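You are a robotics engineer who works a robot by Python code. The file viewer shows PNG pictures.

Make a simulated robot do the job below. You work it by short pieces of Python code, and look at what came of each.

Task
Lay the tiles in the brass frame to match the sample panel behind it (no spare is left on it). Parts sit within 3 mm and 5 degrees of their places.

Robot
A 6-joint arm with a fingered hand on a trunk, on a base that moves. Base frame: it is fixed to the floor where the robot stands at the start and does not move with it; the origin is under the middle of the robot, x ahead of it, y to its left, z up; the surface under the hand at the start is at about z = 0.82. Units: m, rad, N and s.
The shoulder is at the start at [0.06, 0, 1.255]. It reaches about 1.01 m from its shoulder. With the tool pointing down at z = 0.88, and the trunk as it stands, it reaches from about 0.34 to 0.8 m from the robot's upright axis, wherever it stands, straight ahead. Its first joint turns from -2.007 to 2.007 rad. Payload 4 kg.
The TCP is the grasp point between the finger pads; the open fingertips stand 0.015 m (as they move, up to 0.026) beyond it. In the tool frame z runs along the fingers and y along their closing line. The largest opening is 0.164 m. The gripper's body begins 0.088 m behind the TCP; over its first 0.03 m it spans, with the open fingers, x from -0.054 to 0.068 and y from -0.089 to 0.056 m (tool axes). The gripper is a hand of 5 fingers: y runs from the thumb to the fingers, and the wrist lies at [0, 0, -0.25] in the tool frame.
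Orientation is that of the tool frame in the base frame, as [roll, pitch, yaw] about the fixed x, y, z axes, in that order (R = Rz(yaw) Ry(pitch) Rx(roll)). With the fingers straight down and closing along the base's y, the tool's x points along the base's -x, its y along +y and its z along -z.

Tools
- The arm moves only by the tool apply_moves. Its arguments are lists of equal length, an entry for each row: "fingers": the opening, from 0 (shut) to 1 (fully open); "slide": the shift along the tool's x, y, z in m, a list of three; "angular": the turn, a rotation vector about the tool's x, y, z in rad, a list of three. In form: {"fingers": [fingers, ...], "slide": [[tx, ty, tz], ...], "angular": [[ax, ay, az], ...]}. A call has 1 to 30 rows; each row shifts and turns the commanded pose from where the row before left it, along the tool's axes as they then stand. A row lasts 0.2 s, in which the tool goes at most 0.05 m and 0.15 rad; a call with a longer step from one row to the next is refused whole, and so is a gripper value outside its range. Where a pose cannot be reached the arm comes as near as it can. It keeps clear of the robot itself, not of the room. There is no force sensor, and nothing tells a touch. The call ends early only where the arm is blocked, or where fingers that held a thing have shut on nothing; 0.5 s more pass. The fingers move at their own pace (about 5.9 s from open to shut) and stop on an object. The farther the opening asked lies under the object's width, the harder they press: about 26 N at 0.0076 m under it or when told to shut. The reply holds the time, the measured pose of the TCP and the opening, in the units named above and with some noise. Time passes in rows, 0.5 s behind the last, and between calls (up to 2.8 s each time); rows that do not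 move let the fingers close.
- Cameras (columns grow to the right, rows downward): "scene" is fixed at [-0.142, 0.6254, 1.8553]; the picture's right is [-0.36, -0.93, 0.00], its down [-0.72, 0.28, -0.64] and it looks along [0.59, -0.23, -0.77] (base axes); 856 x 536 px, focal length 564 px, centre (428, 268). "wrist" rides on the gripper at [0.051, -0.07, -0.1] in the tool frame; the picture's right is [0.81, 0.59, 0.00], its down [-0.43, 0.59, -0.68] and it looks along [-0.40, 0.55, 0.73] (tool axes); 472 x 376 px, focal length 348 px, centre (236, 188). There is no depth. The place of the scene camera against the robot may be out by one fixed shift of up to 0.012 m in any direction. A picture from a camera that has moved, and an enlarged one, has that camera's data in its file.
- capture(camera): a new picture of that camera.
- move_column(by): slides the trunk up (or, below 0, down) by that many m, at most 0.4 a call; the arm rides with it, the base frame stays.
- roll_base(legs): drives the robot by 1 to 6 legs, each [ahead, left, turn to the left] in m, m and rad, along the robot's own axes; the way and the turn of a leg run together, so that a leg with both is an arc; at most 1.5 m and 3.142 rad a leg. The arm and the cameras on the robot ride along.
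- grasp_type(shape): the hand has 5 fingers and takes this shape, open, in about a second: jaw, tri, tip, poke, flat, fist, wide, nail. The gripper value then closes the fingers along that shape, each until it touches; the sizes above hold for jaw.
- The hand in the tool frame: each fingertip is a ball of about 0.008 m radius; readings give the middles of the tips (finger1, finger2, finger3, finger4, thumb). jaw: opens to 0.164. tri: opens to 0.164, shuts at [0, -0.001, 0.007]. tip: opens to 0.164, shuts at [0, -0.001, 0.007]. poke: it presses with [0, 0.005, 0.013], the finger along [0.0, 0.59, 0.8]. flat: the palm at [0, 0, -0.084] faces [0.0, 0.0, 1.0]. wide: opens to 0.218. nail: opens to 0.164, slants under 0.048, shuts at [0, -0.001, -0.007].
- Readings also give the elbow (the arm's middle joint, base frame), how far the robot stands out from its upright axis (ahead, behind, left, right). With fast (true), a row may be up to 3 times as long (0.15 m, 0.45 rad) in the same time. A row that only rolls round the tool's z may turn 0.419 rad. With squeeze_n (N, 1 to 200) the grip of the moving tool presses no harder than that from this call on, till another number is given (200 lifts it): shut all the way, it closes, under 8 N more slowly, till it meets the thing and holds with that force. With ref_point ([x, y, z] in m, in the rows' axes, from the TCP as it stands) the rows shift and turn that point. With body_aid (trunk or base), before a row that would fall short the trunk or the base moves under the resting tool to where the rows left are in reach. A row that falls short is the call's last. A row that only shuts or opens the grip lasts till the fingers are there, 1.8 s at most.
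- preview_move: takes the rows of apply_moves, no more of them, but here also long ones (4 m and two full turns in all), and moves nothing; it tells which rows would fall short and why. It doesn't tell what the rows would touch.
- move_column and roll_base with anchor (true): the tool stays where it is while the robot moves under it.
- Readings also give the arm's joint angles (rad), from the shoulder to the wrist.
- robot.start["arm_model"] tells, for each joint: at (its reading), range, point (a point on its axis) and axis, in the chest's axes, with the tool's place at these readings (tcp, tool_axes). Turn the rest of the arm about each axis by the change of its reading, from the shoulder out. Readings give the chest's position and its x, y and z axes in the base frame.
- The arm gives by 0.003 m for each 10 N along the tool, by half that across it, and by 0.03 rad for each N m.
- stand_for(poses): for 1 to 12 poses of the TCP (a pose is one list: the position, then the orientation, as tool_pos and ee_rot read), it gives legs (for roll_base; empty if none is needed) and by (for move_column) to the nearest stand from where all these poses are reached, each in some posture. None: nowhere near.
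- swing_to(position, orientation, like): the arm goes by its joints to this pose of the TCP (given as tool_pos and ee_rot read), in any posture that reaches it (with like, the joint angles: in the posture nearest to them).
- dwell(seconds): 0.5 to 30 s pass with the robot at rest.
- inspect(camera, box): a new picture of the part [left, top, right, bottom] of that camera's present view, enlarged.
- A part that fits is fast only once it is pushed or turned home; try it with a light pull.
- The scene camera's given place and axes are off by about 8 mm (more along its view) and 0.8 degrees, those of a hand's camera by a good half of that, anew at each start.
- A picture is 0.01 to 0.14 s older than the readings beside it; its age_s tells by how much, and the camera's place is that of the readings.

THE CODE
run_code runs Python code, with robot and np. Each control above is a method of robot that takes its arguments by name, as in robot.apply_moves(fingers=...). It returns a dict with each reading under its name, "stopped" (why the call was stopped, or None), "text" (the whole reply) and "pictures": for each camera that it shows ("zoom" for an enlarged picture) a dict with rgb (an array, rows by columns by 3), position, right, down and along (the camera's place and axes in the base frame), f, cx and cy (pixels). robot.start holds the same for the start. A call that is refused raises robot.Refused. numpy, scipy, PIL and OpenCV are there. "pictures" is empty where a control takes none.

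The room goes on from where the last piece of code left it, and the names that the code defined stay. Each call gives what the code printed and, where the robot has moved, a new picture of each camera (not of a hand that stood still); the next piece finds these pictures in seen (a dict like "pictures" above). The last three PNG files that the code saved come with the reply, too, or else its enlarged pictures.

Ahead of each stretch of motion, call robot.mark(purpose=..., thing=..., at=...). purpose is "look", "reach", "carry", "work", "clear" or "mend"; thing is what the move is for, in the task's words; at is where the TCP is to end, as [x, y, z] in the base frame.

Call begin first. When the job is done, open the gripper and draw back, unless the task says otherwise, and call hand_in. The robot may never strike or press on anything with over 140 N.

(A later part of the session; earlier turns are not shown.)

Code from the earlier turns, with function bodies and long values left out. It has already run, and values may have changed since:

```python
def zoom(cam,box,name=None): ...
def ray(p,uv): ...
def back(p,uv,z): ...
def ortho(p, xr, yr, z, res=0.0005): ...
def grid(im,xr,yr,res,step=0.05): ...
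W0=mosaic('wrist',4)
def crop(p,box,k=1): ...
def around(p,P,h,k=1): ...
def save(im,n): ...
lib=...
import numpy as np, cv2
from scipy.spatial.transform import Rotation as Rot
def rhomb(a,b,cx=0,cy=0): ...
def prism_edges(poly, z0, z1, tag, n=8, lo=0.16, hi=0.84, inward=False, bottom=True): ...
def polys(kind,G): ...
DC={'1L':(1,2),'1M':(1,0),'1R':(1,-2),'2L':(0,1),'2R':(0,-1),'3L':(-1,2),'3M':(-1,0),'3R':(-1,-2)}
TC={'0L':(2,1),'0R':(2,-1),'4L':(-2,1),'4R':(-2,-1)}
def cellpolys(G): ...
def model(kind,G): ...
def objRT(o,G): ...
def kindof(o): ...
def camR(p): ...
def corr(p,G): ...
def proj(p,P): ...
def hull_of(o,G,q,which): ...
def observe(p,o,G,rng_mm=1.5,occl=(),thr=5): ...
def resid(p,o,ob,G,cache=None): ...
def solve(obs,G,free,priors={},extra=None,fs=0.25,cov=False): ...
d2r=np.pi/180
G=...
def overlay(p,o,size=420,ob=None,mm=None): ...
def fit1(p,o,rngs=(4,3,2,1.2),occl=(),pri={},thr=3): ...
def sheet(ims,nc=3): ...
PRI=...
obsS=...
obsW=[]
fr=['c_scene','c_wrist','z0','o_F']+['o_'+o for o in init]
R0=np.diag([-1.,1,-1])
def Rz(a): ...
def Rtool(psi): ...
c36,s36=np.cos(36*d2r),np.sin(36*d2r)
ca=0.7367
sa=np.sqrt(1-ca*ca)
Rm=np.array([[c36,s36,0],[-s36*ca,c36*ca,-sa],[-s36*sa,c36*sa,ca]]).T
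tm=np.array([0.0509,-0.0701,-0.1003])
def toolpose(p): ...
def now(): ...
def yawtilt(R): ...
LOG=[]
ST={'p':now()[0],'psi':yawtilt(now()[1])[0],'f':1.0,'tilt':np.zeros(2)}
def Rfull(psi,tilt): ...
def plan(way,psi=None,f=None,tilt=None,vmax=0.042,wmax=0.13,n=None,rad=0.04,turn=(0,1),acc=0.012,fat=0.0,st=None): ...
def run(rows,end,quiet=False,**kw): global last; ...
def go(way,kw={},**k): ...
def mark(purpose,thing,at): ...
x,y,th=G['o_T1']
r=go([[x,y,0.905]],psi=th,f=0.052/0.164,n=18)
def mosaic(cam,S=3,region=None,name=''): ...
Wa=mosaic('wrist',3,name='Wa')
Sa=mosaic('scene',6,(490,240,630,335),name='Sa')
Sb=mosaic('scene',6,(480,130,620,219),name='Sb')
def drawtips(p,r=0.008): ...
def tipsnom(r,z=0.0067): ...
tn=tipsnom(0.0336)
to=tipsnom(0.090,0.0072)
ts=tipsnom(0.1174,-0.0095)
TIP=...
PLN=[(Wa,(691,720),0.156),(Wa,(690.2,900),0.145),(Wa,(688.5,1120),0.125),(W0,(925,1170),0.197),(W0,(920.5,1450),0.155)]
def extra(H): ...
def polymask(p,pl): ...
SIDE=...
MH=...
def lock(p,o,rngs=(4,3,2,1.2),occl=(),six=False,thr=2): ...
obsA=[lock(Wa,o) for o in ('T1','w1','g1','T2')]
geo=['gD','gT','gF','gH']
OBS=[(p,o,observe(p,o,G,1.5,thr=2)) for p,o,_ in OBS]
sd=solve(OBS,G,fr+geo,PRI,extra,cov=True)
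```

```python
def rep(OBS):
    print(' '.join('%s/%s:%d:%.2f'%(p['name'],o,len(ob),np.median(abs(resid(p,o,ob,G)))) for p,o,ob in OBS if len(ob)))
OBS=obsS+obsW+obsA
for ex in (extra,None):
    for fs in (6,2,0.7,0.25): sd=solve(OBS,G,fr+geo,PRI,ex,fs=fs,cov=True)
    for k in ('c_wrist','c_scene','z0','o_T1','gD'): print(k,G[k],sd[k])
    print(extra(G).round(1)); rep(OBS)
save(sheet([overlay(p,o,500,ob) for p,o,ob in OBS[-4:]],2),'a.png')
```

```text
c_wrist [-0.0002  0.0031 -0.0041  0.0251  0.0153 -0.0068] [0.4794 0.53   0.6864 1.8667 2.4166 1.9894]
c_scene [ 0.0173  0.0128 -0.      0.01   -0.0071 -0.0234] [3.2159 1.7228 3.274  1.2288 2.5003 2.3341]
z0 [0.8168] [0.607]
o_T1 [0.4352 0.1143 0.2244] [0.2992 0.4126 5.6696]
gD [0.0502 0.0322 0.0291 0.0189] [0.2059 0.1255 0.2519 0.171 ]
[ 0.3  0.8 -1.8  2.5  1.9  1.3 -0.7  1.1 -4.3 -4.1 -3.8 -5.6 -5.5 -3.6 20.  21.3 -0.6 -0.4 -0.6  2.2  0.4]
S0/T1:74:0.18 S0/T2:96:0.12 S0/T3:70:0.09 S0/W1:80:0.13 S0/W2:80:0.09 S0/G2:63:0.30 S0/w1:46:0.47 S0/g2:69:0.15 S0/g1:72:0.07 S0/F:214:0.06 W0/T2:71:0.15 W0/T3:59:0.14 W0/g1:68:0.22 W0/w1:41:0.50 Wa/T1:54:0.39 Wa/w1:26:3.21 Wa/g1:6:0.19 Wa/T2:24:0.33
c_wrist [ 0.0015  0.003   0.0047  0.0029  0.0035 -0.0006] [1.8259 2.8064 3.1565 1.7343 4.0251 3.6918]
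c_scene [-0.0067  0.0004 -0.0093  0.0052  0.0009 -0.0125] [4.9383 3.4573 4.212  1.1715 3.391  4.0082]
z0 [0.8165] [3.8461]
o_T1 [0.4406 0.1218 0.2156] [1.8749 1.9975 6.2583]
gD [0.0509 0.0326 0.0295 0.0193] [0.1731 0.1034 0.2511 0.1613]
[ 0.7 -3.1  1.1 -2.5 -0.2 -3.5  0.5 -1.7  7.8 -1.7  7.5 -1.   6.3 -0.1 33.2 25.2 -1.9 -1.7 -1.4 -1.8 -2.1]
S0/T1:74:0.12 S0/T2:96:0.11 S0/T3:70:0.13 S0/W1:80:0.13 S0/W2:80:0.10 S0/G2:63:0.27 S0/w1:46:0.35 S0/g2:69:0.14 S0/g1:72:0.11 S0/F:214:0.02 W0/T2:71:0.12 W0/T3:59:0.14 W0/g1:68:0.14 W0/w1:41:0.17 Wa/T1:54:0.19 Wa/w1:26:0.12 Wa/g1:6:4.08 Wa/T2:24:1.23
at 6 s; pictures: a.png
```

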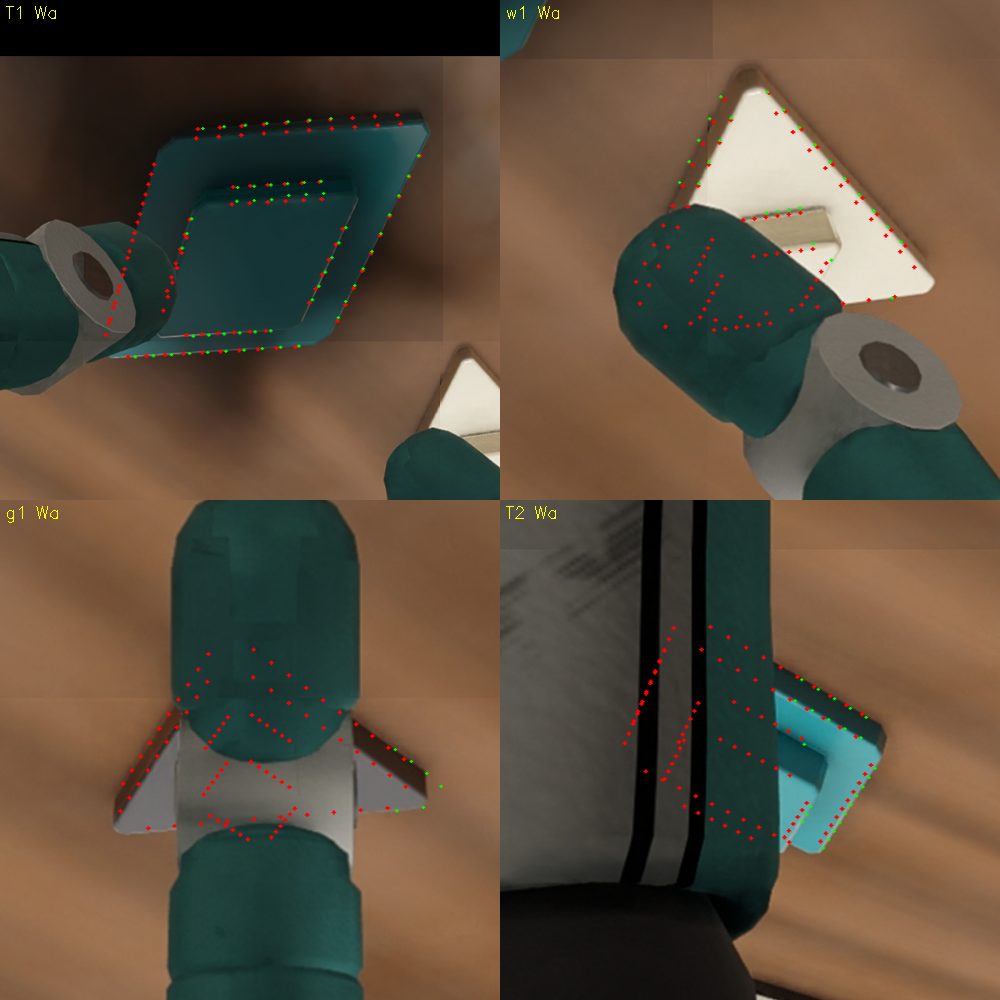

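```python
TIP[-1]=(Sa,tn['3'],(267,331),1.0)
def grads(p):
    if 'gx' not in p:
        im=np.log(p['rgb'].astype(np.float32)+25); im=cv2.GaussianBlur(im,(0,0),1.3)
        p['gx']=cv2.Sobel(im,cv2.CV_32F,1,0)/8; p['gy']=cv2.Sobel(im,cv2.CV_32F,0,1)/8
    return p['gx'],p['gy']
def coarse(p,o,mm=5,deg=4,step=0.35,dstep=0.7):
    q=corr(p,G); k=kindof(o); E=model(k,G); gx,gy=grads(p); best=(-1,None); v0=G['o_'+o].copy()
    dd=np.arange(-mm,mm+1e-6,step)*1e-3; D=np.stack([*np.meshgrid(dd,dd,indexing='ij'),np.zeros((len(dd),)*2)],-1).reshape(-1,1,3)
    for da in np.arange(-deg,deg+1e-6,dstep)*d2r:
        H=dict(G); v=v0.copy(); v[2]+=da; H['o_'+o]=v; R,T=objRT(o,H)
        P=E[:,:3]@R.T+T; t=E[:,3:6]@R.T; n=E[:,6:9]@R.T; w=q['position']-P; face=(n*w).sum(1)/np.linalg.norm(w,axis=1)
        vis=np.where(E[:,9]>0,face>0.06,(face<0)|(k!='F')); uv=proj(q,P); Hh,Ww=p['rgb'].shape[:2]
        vis&=(uv[:,0]>1)&(uv[:,0]<Ww-1)&(uv[:,1]>1)&(uv[:,1]<Hh-1)
        if p.get('mask') is not None: vis&=~p['mask'][np.clip(uv[:,1],0,Hh-1).astype(int),np.clip(uv[:,0],0,Ww-1).astype(int)]
        P=P[vis]; tt=proj(q,P+t[vis]*1e-3)-proj(q,P); tt/=np.linalg.norm(tt,axis=1)[:,None]
        U=proj(q,P[None]+D).astype(np.float32)
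        g=-cv2.remap(gx,U[...,0],U[...,1],cv2.INTER_LINEAR)*tt[None,:,1,None]+cv2.remap(gy,U[...,0],U[...,1],cv2.INTER_LINEAR)*tt[None,:,0,None]
        sc=np.sqrt(np.linalg.norm(g,axis=-1)).mean(1); j=sc.argmax()
        if sc[j]>best[0]: v[:2]+=D[j,0,:2]; best=(sc[j],v)
    G['o_'+o]=best[1]
def lock(p,o,mm=5,deg=3.5,occl=(),thr=1.5,keep=True,say=True,rngs=(1.2,1.0)):
    k=G['o_'+o].copy(); coarse(p,o,mm,deg)
    sg=np.array([.004,.004,.03,.002,.03,.03])[:len(k)]
    ob,e=fit1(p,o,rngs,occl,{'o_'+o:(G['o_'+o].copy(),sg)},thr=thr); v=G['o_'+o]
    if keep: G['o_'+o]=k
    if say: print(p['name'],o,len(ob),round(e,3),'shift',((v-k)*np.array([1e3,1e3,57.3,1e3,57.3,57.3])[:len(k)]).round(2))
    return (p,o,ob)
for fs in (2,0.5): solve(OBS[:-2],G,fr+geo,PRI,extra,fs=fs)
OBS=[lock(p,o,4,2.1) for p,o,_ in OBS]
for ex in (None,extra):
    for fs in (1,0.25): sd=solve(OBS,G,fr+geo,PRI,ex,fs=fs,cov=True)
    for k in ('c_wrist','c_scene','z0','o_T1','gD','gT','gH','gF'): print(k,G[k],sd[k].round(2))
    print(extra(G).round(1)); rep(OBS)
save(sheet([overlay(p,o,420,ob) for p,o,ob in OBS[-5:]+[OBS[6]]],3),'a.png')
```

```text
S0 T1 79 0.107 shift [ 0.04  0.03 -0.22]
S0 T2 96 0.111 shift [-0.1  -0.01 -0.05]
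S0 T3 74 0.135 shift [ 0.08  0.23 -0.02]
S0 W1 80 0.129 shift [ 0.01 -0.   -0.03]
S0 W2 70 0.104 shift [-0.09  0.13  0.3 ]
S0 G2 61 0.193 shift [-0.3  -0.41  0.4 ]
S0 w1 54 0.183 shift [-0.54 -0.39 -0.56]
S0 g2 69 0.149 shift [ 0.02  0.02 -0.11]
S0 g1 72 0.094 shift [ 0.11 -0.14  0.04]
S0 F 215 0.02 shift [-0.   -0.01 -0.01]
W0 T2 74 0.165 shift [ 0.13 -0.07  0.12]
W0 T3 61 0.106 shift [-0.03 -0.22  0.11]
W0 g1 64 0.112 shift [-0.1   0.2   0.06]
W0 w1 43 0.19 shift [-0.19  0.19 -0.11]
Wa T1 63 0.096 shift [0.08 0.01 0.46]
Wa w1 25 0.158 shift [ 0.65 -1.16 -0.66]
Wa g1 7 0.045 shift [-0.95 -0.42 -1.  ]
Wa T2 25 0.133 shift [-0.35  1.16  0.3 ]
c_wrist [-0.      0.0034  0.0048  0.0036  0.0043 -0.0004] [1.78 2.78 3.13 1.65 3.98 3.69]
c_scene [-0.0071  0.001  -0.0073  0.0063  0.0014 -0.013 ] [4.94 3.38 4.24 1.16 3.36 4.  ]
z0 [0.8166] [3.84]
o_T1 [0.4419 0.1215 0.2172] [1.8  1.92 6.04]
gD [0.051  0.0326 0.0295 0.0193] [0.16 0.1  0.24 0.15]
gT [0.0276 0.0196 0.0303 0.0147 0.0096] [0.27 0.15 0.15 0.3  0.19]
gH [0.006  0.0097] [0.1 0.1]
gF [0.0555 0.0353 0.0029 0.0081 0.0121 0.1247 0.1192 0.0139 0.1095] [0.17 0.12 0.23 2.   1.99 1.52 2.71 2.55 0.34]
[ 2.6 -3.6  3.1 -3.1  1.2 -3.9  2.2 -2.1  8.2 -0.7  7.7 -0.2  6.6  0.8  8.1 -0.6 -7.4 -7.3 -7.1 -7.3 -7.7]
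S0/T1:79:0.09 S0/T2:96:0.10 S0/T3:74:0.13 S0/W1:80:0.16 S0/W2:70:0.06 S0/G2:61:0.18 S0/w1:54:0.19 S0/g2:69:0.16 S0/g1:72:0.13 S0/F:215:0.02 W0/T2:74:0.10 W0/T3:61:0.13 W0/g1:64:0.13 W0/w1:43:0.38 Wa/T1:63:0.15 Wa/w1:25:0.75 Wa/g1:7:0.20 Wa/T2:25:1.31
c_wrist [ 0.002   0.001  -0.0012  0.0056  0.003  -0.0007] [0.46 0.43 0.54 1.22 2.3  1.93]
c_scene [ 0.0005  0.0005 -0.007   0.0056  0.0012 -0.0145] [3.04 1.55 2.22 1.08 2.39 2.22]
z0 [0.8203] [0.53]
o_T1 [0.4371 0.1163 0.2171] [0.27 0.39 4.33]
gD [0.0507 0.0325 0.0294 0.0193] [0.16 0.1  0.23 0.15]
gT [0.0274 0.0196 0.0303 0.0146 0.0096] [0.28 0.16 0.17 0.28 0.18]
gH [0.006  0.0097] [0.1 0.1]
gF [0.0553 0.0352 0.0029 0.0081 0.0121 0.1243 0.119  0.0137 0.1091] [0.16 0.11 0.23 2.   1.99 1.51 2.71 2.55 0.32]
[ 0.2 -0.5 -1.3  1.   0.5  0.3  0.1 -0.6  0.7 -0.5  0.4 -0.3 -0.8  0.8  0.7 -0.7 -0.2  0.   0.3 -0.2 -0.4]
S0/T1:79:0.10 S0/T2:96:0.11 S0/T3:74:0.13 S0/W1:80:0.16 S0/W2:70:0.06 S0/G2:61:0.19 S0/w1:54:0.35 S0/g2:69:0.14 S0/g1:72:0.11 S0/F:215:0.02 W0/T2:74:0.11 W0/T3:61:0.15 W0/g1:64:0.23 W0/w1:43:0.31 Wa/T1:63:0.12 Wa/w1:25:0.88 Wa/g1:7:0.12 Wa/T2:25:0.21
at 6 s; pictures: a.png
```

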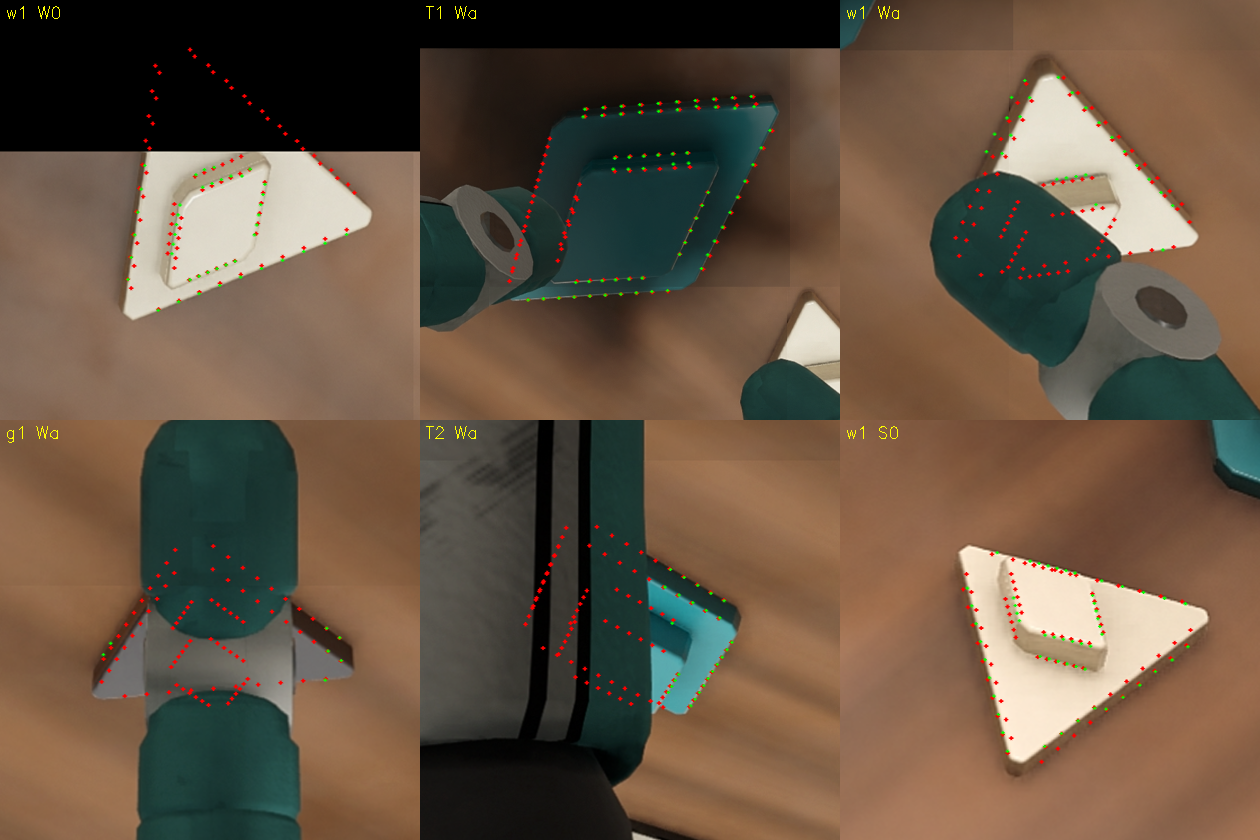

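```python
src=lib[lib.index('def observe'):lib.index('def resid')]
src=src.replace("else: vis=np.where(isb,face>0.06,(face<-0.02)|(face>0.3))",
 "elif o[0] in 'Ww': vis=np.where(isb,(face>0.2)&(tag==1),(face<-0.02)|(face>0.2)|(tag==0))\n    else: vis=np.where(isb,face>0.1,(face<-0.02)|(face>0.2))")
i0=src.index("            g=np.linalg.norm(gaussian_filter1d(prof"); i1=src.index("        j=np.argmax")
src=src[:i0]+'''            sgn=np.sign((proj(q,P[i]+n[i]*1e-3)-uv[i])@nn[i])
            gl=sgn*gaussian_filter1d(prof.mean(1),1.6,order=1)*3.4
            ch=prof/(prof.sum(1,keepdims=True)+20)*400; gc=np.linalg.norm(gaussian_filter1d(ch,1.6,axis=0,order=1),axis=1)*2
            if not isb[i] and (face[i]>0 or (o[0] in 'Ww' and tag[i]==0)): g=-gl
            elif tag[i]==1: g=gl if isb[i] else -gl
            elif o[0] in 'Tt': g=0.5*gc+sgn*gaussian_filter1d(prof[:,0]-prof[:,2],1.6,order=1)*2
            else: g=gl+0.5*gc if isb[i] else gc+0.5*abs(gl)
'''+src[i1:]
src=src.replace("        if k!='F' and face[i]>0.3: r=min(r,0.5*G['gH'][int(tag[i])]*1e3*sc[i]*face[i])\n","")
exec(src); obs_src=src
for r in (1.8,1.2):
    OBS=[(p,o,observe(p,o,G,r,thr=1.5)) for p,o,_ in OBS]
    sd=solve(OBS,G,fr+geo,PRI,extra,cov=True)
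for k in ('c_wrist','c_scene','z0','o_T1','gD','gT','gH','gF'): print(k,G[k],sd[k].round(2))
rep(OBS)
def descend_close(P,psi,sq=12):
    rows,end=plan([P],psi=psi,acc=0.008)
    rows['fingers'].append(0.0); rows['slide'].append([0,0,0]); rows['angular'].append([0,0,0]); end['f']=0.0
    return run(rows,end,squeeze_n=sq)
x,y,th=G['o_T1']; P=np.array([x,y,G['z0'][0]+0.0213])+Rz(th)@[0,-0.0011,0]
mark('reach','teal diamond tile',P)
r=descend_close(P,th); print(r['text'])
Wb=mosaic('wrist',3,name='Wb'); save(drawtips(Wb),'a.png'); save(overlay(Wb,'T1',800),'b.png')
```

```text
c_wrist [ 0.0022  0.001  -0.0009  0.0058  0.002   0.0002] [0.45 0.41 0.53 1.01 2.24 1.88]
c_scene [ 0.0013 -0.0004 -0.0056  0.005   0.0008 -0.0139] [2.9  1.42 1.98 1.01 2.28 2.18]
z0 [0.8201] [0.52]
o_T1 [0.4374 0.1162 0.2176] [0.24 0.38 4.31]
gD [0.0506 0.0324 0.0293 0.0195] [0.15 0.09 0.23 0.15]
gT [0.0279 0.0203 0.0309 0.015  0.0098] [0.25 0.13 0.15 0.25 0.18]
gH [0.006  0.0097] [0.1  0.09]
gF [0.0553 0.0351 0.0028 0.0081 0.0121 0.1242 0.1188 0.0137 0.109 ] [0.15 0.1  0.23 2.   1.99 1.51 2.7  2.55 0.3 ]
S0/T1:78:0.10 S0/T2:96:0.07 S0/T3:86:0.10 S0/W1:64:0.09 S0/W2:73:0.08 S0/G2:71:0.39 S0/w1:61:0.13 S0/g2:57:0.24 S0/g1:72:0.14 S0/F:216:0.02 W0/T2:74:0.10 W0/T3:64:0.10 W0/g1:70:0.12 W0/w1:41:0.12 Wa/T1:58:0.16 Wa/w1:21:0.32 Wa/g1:11:0.09 Wa/T2:24:0.13
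rows 7 t 8.3 stopped None pos [0.4382 0.1157 0.8407] err mm [ 0.5  0.6 -0.6] rot err deg [0.11 0.19 0.16] open 0.0428
clock: 8.3
tool_pos: [0.4381, 0.116, 0.8412]
ee_rot: [3.141, -0.001, -2.921]
opening: 0.0428
shape: tri
fingertips: [[0.1002, -0.032, -0.0002], [0.0183, 0.0245, 0.0064], [-0.0167, 0.0229, 0.0064], [-0.0999, -0.0319, -0.0005], [0.0002, -0.0299, 0.0065]]
joint angles: [-0.295, 0.773, 0.0, 2.166, 0.014, 0.202, -1.511]
elbow: [0.3226, 0.0796, 1.4808]
joints allow a turn about the tool's z of: [4.538, -1.571]
trunk travel left (down, up): [-0.783, 0.207]
robot x, y, heading: [0.0018, -0.0014, 0.004]
stands out: [0.554, 0.308, 0.308, 0.308]
chest position: [0.0014, 0.0027, 1.2557]
chest axes: [[1.0, 0.0, -0.0014], [0.0, 1.0, -0.0014], [0.0014, 0.0014, 1.0]]
at 8 s; pictures: scene, wrist, a.png, b.png
```

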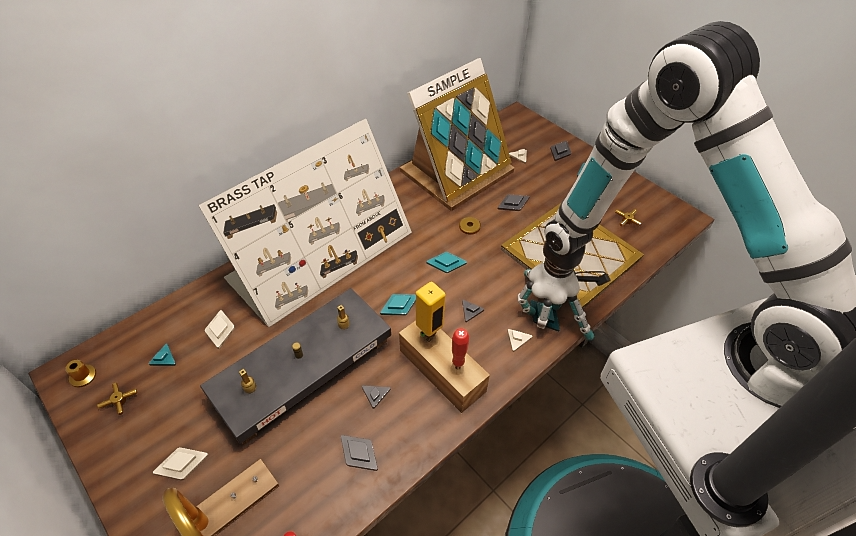

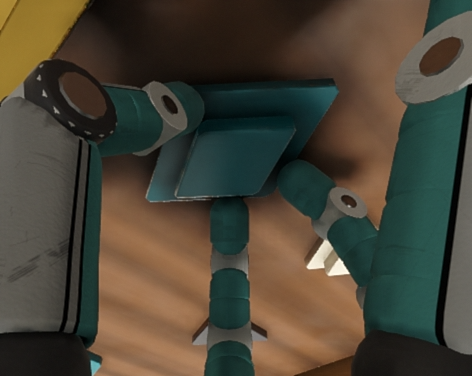

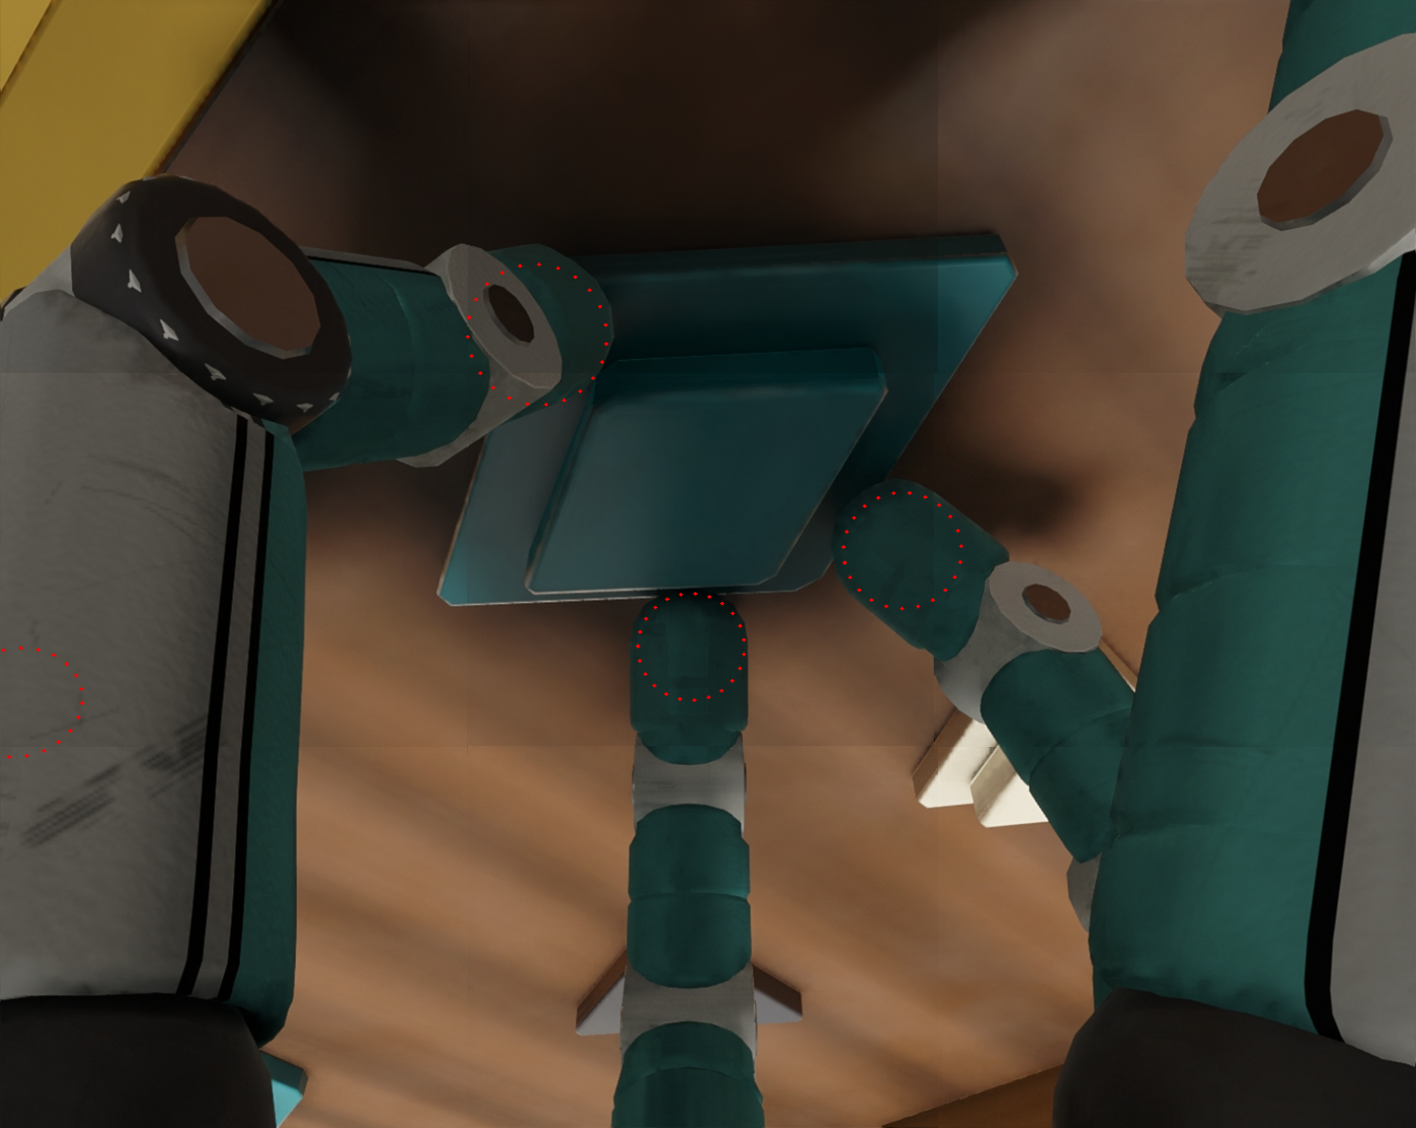

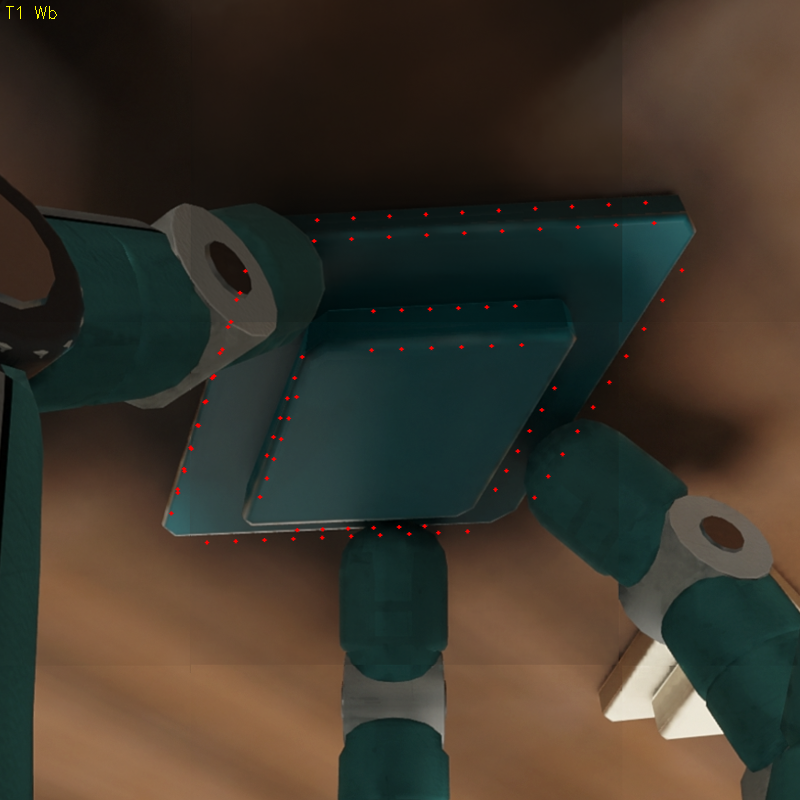

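```python
Wc=mosaic('wrist',3,name='Wc'); print(now()); 
r=robot.preview_move(fingers=[0],slide=[[0,0,0]],angular=[[0,0,0]]); print(r['text'])
Sc=mosaic('scene',6,(480,265,620,354),name='Sc')
save(np.hstack([Wb['rgb'][200:800,350:1050],Wc['rgb'][200:800,350:1050]]),'a.png'); save(cv2.resize(Sc['rgb'],None,fx=1.5,fy=1.5),'b.png')
```

```text
(array([0.4382, 0.1157, 0.8407]), array([[-0.9758, -0.2186, -0.0033],
       [-0.2186,  0.9758,  0.0019],
       [ 0.0028,  0.0026, -1.    ]]))
every row is in reach
fingertips at the last pose, as now bent (base frame): [[0.347, 0.062, 0.842], [0.416, 0.135, 0.835], [0.449, 0.141, 0.835], [0.542, 0.105, 0.842], [0.444, 0.086, 0.836]]
at 8 s; pictures: scene, wrist, a.png, b.png
```

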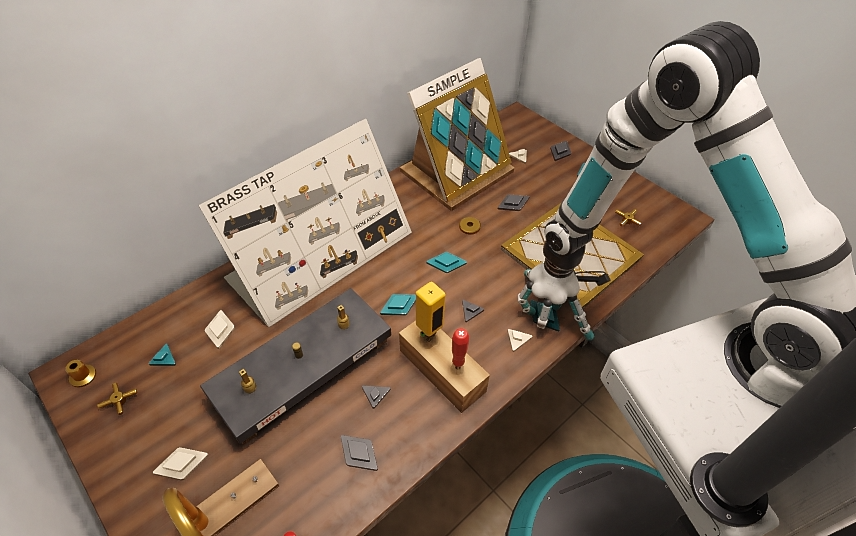

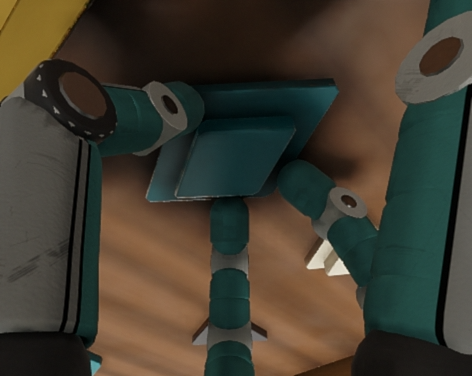

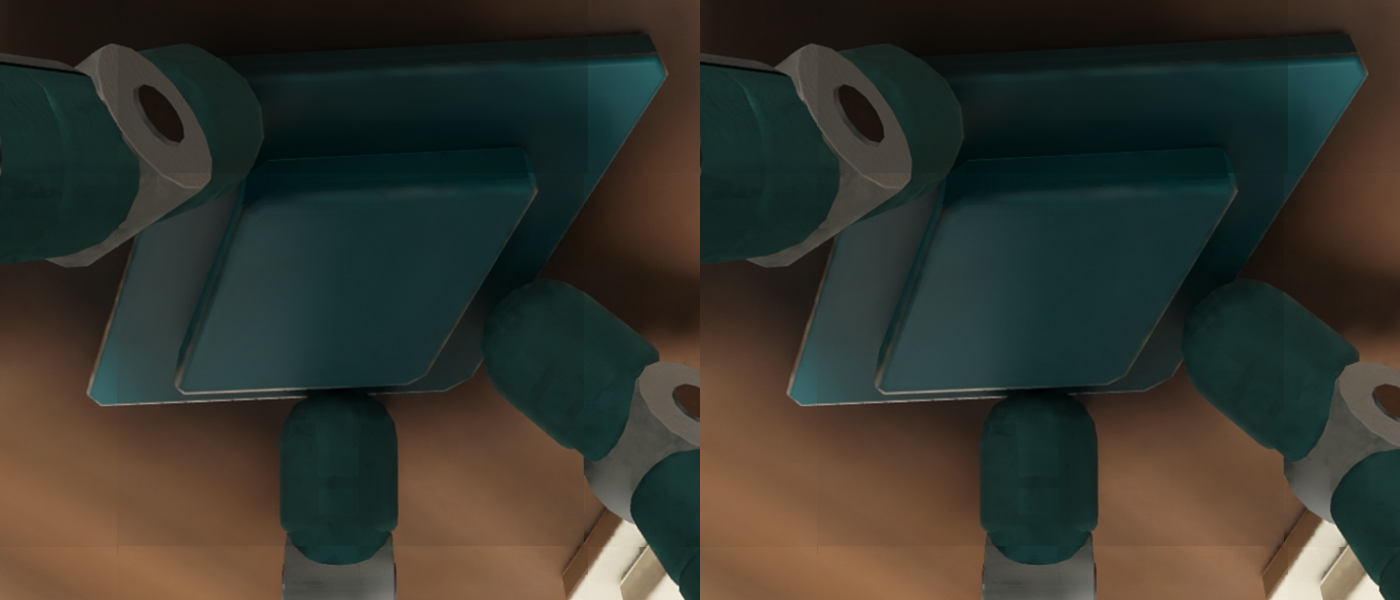

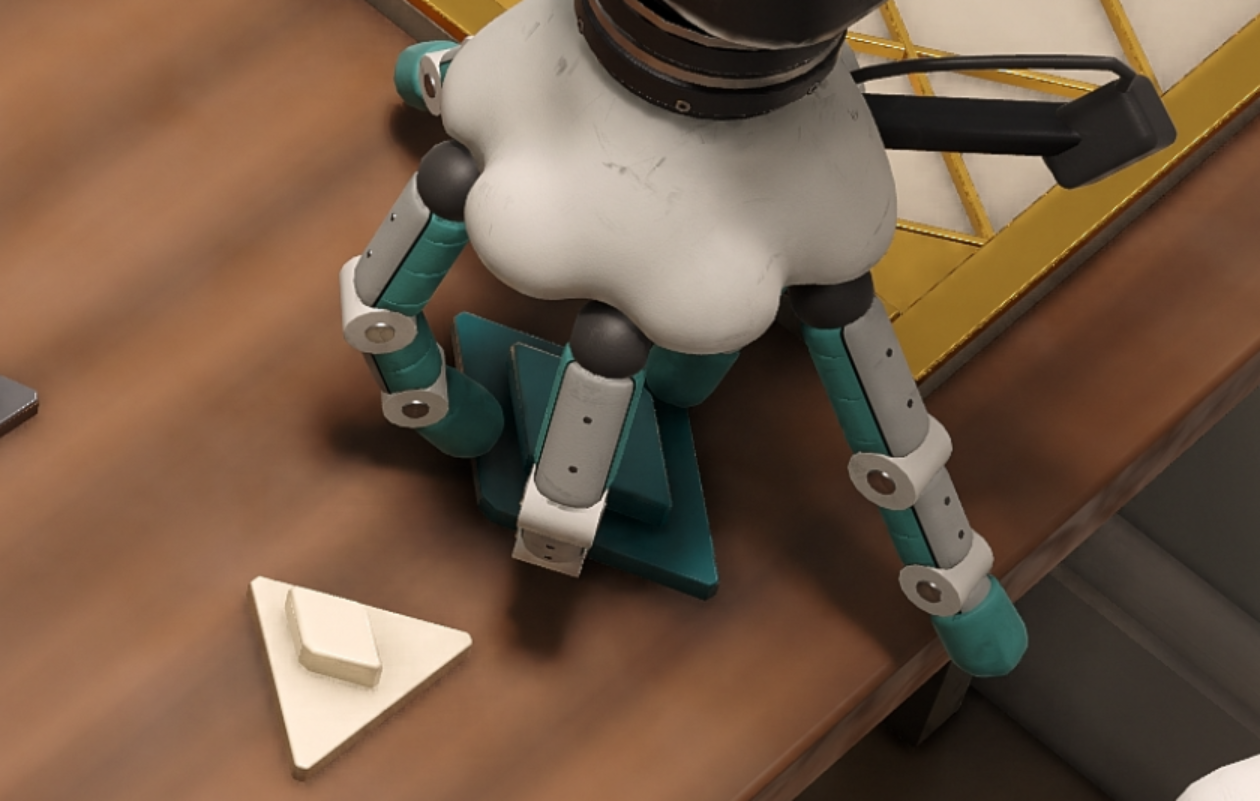

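```python
P=ST['p']+[0,0,0.0015]
mark('reach','teal diamond tile',P)
r=descend_close(P,ST['psi']); print(r['fingertips'])
Wc=mosaic('wrist',3,name='Wc')
save(np.hstack([Wb['rgb'][200:800,350:1050],Wc['rgb'][200:800,350:1050]]),'a.png')
```

```text
rows 2 t 8.8 stopped None pos [0.4364 0.1147 0.8424] err mm [-1.3 -0.4 -0.5] rot err deg [0.14 0.17 0.26] open 0.0428
[[0.097, -0.0305, 0.0018], [0.0183, 0.0245, 0.0064], [-0.0167, 0.0229, 0.0064], [-0.0972, -0.0309, 0.0019], [0.0002, -0.0299, 0.0065]]
at 9 s; pictures: scene, wrist, a.png
```

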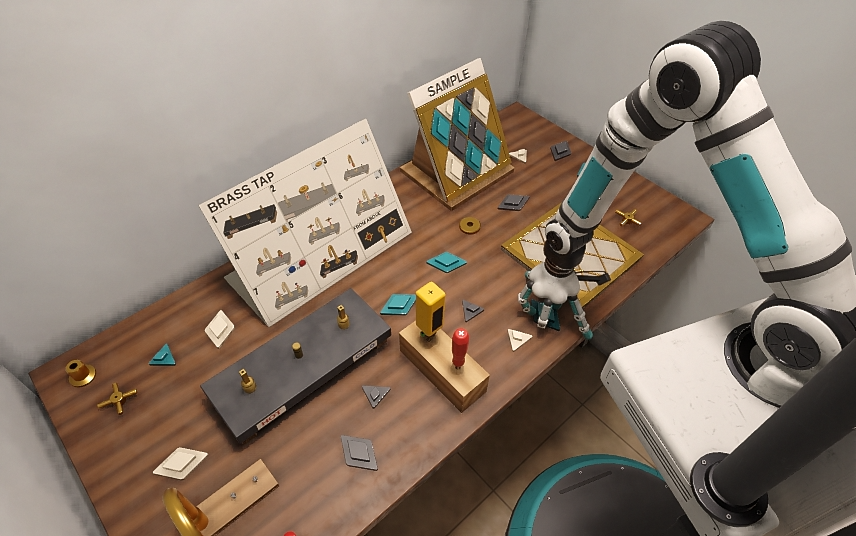

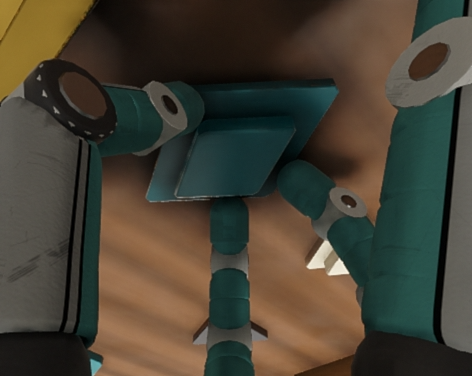

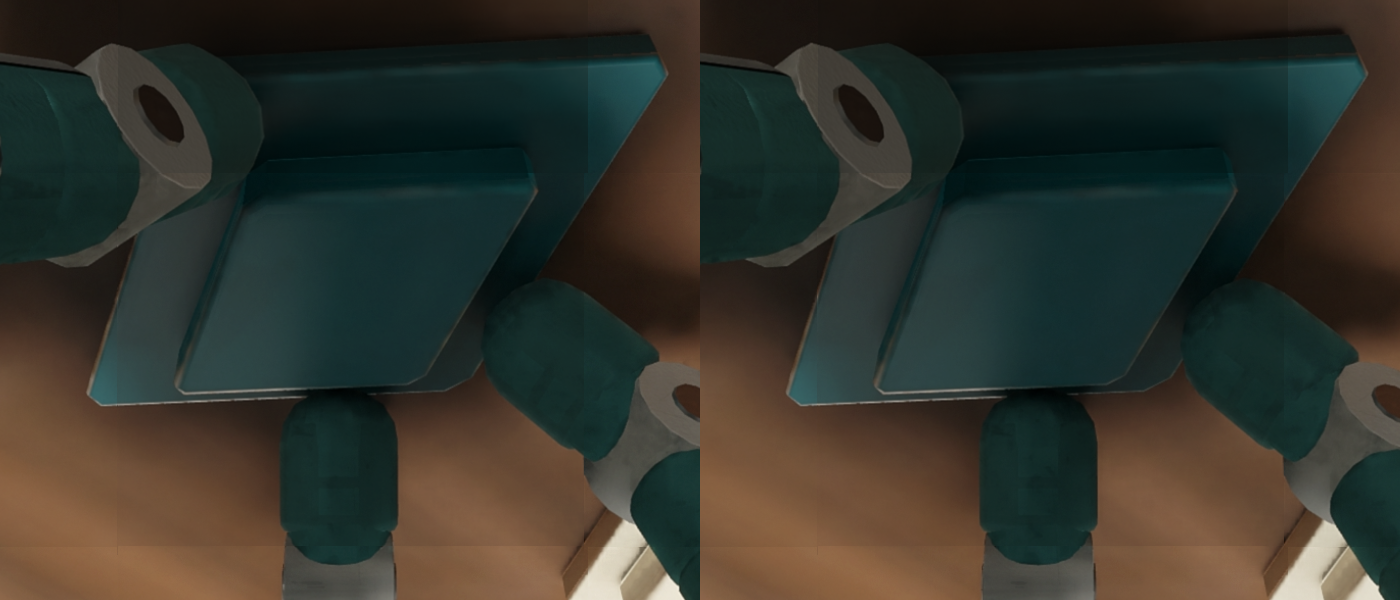

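```python
MG=[[(0,280),(60,230),(130,165),(190,165),(300,235),(450,232),(560,235),(615,290),(622,345),(590,400),(500,445),(440,478),(315,485),(300,1000),(270,1128),(0,1128)],
    [(620,630),(655,585),(725,585),(758,630),(775,1128),(605,1128)],[(822,540),(870,472),(930,472),(1110,600),(1150,720),(1100,900),(925,680),(828,580)],
    [(1416,0),(1240,0),(1215,120),(1145,230),(1175,340),(1115,620),(1060,870),(1080,1000),(1030,1128),(1416,1128)]]
Wb['mask']=polymask(Wb,MG); Wc['mask']=Wb['mask']
def inhand(p,o,guess=None,mm=4,deg=5,say=True):
    # guess: (R,T) of the tile in the tool frame
    T,R=p['tool']; Rg,Tg=guess; Rw=R@Rg; Tw=T+R@Tg; e=Rot.from_matrix(Rw).as_euler('xyz'); h=o+'h'
    v0=np.array([Tw[0],Tw[1],e[2],Tw[2],e[0],e[1]]); G['o_'+h]=v0.copy()
    coarse(p,h,mm,deg)
    ob,er=fit1(p,h,(1.5,1.2,0.8),(),{'o_'+h:(v0,np.array([.005,.005,.08,.001,.02,.02]))},thr=1.0)
    Rw,Tw=objRT(h,G); Rg,Tg=R.T@Rw,R.T@(Tw-T)
    if say: print('in hand',o,len(ob),round(er,3),'T mm',(Tg*1e3).round(2),'rot',(Rot.from_matrix(R0@Rg).as_euler('xyz')/d2r).round(2),'world',G['o_'+h])
    return (Rg,Tg),ob
g0=(R0.T.copy(),np.array([0,0.0005,0.0206]))
gb,ob=inhand(Wb,'T1',g0); gc,ob=inhand(Wc,'T1',g0)
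save(overlay(Wc,'T1h',900,ob,50),'a.png')
for i in (1,2,4): print((gc[0].T@(np.array(last['fingertips'][i])-gc[1])*1e3).round(1))
```

```text
in hand T1 52 0.17 T mm [ 0.28 -0.42 21.62] rot [-0.57 -0.07 -0.49] world [ 0.438   0.1153  0.2119  0.8191 -0.0074  0.0017]
in hand T1 52 0.152 T mm [ 0.23 -0.48 21.62] rot [-0.65 -0.17 -0.54] world [ 0.4362  0.1143  0.2127  0.8208 -0.0083 -0.0006]
[-18.3  24.6  15.6]
[16.7 23.4 15.4]
[  0.3 -29.6  14.8]
at 9 s; pictures: a.png
```

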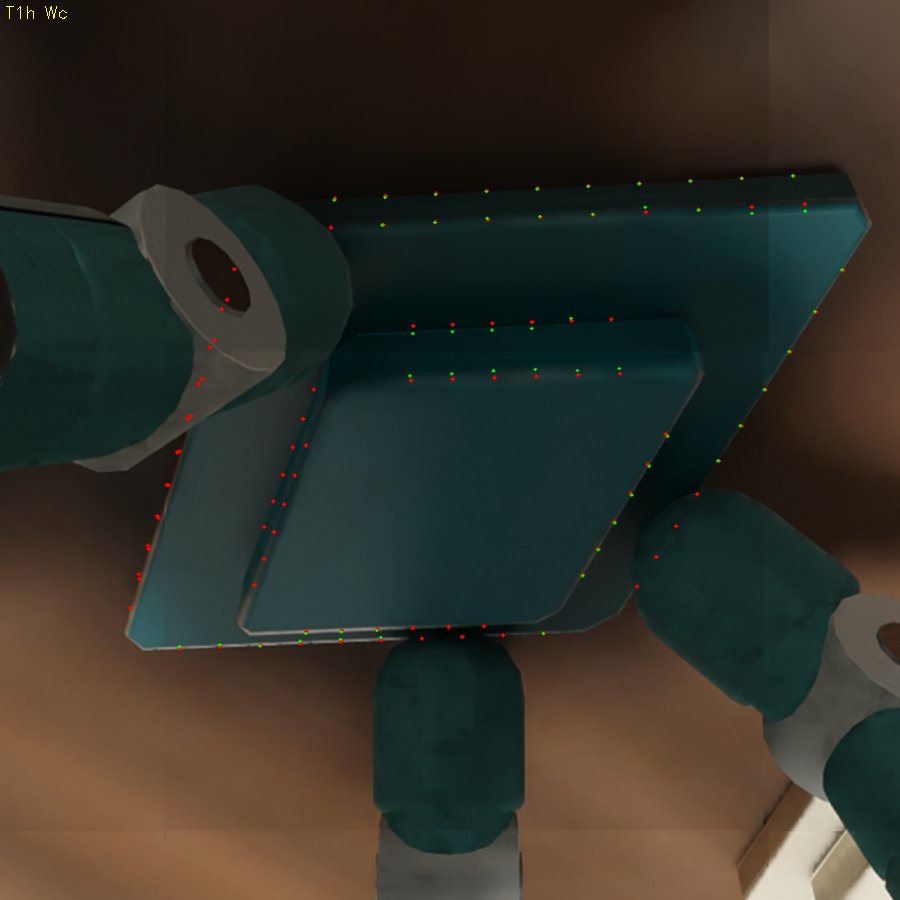

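```python
Sd=mosaic('scene',6,(480,265,620,354),name='Sd')
def shift(a,b,box):
    x0,y0,x1,y1=box; A=cv2.cvtColor(a[y0:y1,x0:x1],cv2.COLOR_RGB2GRAY).astype(np.float32); B=cv2.cvtColor(b[y0:y1,x0:x1],cv2.COLOR_RGB2GRAY).astype(np.float32)
    M=np.eye(2,3,dtype=np.float32); c,M=cv2.findTransformECC(A,B,M,cv2.MOTION_TRANSLATION); return M[:,2],c
print('tile',shift(Sc['rgb'],Sd['rgb'],(425,355,495,415)),'palm',shift(Sc['rgb'],Sd['rgb'],(340,150,450,260)))
q=corr(Sc,G); P=np.array([0.39,0.105,0.825])
print('if rose',proj(q,P+[-.0018,-.001,.0017])-proj(q,P),'if dragged',proj(q,P+[-.0018,-.001,0])-proj(q,P))
for k in LOG[-3:]: print(k[0]['clock'],k[0]['tool_pos'],k[1],k[0]['joint angles'])
```

```text
tile (array([ 1.9281, -2.0163], dtype=float32), 0.9906054533791856) palm (array([ 2.4141, -2.4785], dtype=float32), 0.9820550381529746)
if rose [5.731  0.5039] if dragged [4.8457 3.0871]
5.5 [0.4354, 0.116, 0.9048] [0.4359 0.1164 0.9052] [-0.302, 0.588, 0.0, 2.234, -0.009, 0.321, -1.464]
8.3 [0.4381, 0.116, 0.8412] [0.4382 0.1157 0.8407] [-0.295, 0.773, 0.0, 2.166, 0.014, 0.202, -1.511]
8.8 [0.4384, 0.1138, 0.8419] [0.4364 0.1147 0.8424] [-0.291, 0.77, 0.0, 2.168, 0.014, 0.202, -1.515]
at 9 s; pictures: 143_zoom.png
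```

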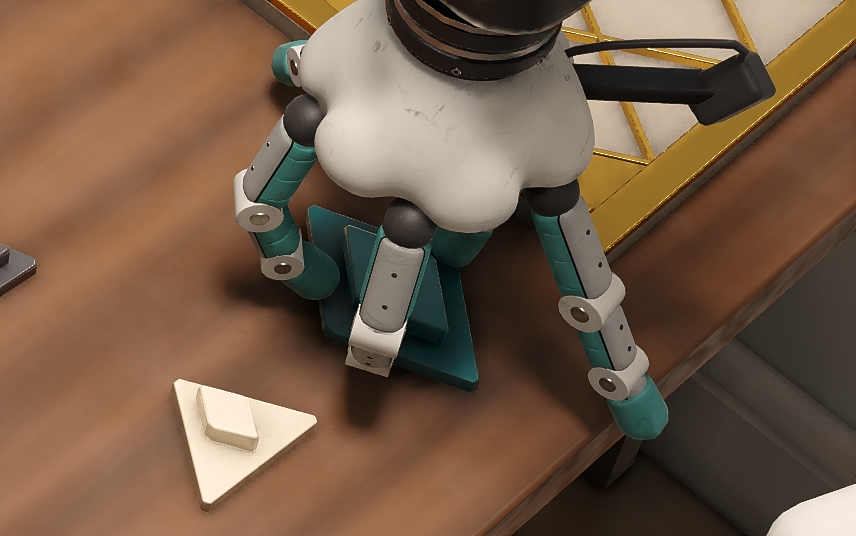

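```python
def cellpose(c,G=G,v=None):
    A,B,w,zf,zr,ox,oy,zo,ix=G['gF']; v=G['o_F'] if v is None else v
    if c in DC: i,j=DC[c]; loc=np.array([i*A,j*B,0]); th=v[2]
    else:
        i,j=TC[c]; sg=np.sign(i); g=G['gT']; h=A*B/np.hypot(A,B); k=(h-w/2)/h; sn=B/np.hypot(A,B)
        # equal gaps on the three sides
        apex=2*A-A*k; mid=np.array([(g[0]-g[1])/2,g[2]/2]); cs=A/np.hypot(A,B); ds=mid@[sn,cs]
        x=(ix-g[1]+apex*sn+ds)/(1+sn); loc=np.array([sg*x,j*B,0]); th=v[2]+(np.pi if sg>0 else 0)
    P=np.array([v[0],v[1],G['z0'][0]+zf])+Rz(v[2])@loc
    return P,th
P,th=cellpose('3M'); print(P,th)
p0=ST['p']; H=P+[0,0,0.0212+0.016]
mark('carry','teal diamond tile',P+[0,0,0.0212])
r=go([p0+[0,0,0.045],[H[0],H[1],p0[2]+0.045],H],psi=th+0.5*d2r,acc=0.007,rad=0.03); print(r['fingertips'],r['tool_pos'],r['ee_rot'])
Wd=mosaic('wrist',3,name='Wd'); Wd['mask']=Wb['mask']; save(Wd['rgb'],'a.png')
```

```text
[ 0.5305 -0.0555  0.8281] 0.3645121870325497
rows 14 t 11.9 stopped None pos [ 0.53   -0.0557  0.8668] err mm [-0.5 -0.2  1.5] rot err deg [0.02 0.   0.11] open 0.0428
[[0.0951, -0.0313, 0.0035], [0.0183, 0.0245, 0.0064], [-0.0167, 0.0229, 0.0064], [-0.0945, -0.0308, 0.0032], [0.0002, -0.0299, 0.0065]] [0.5298, -0.0557, 0.8663] [-3.142, -0.001, -2.766]
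at 12 s; pictures: scene, wrist, a.png
```

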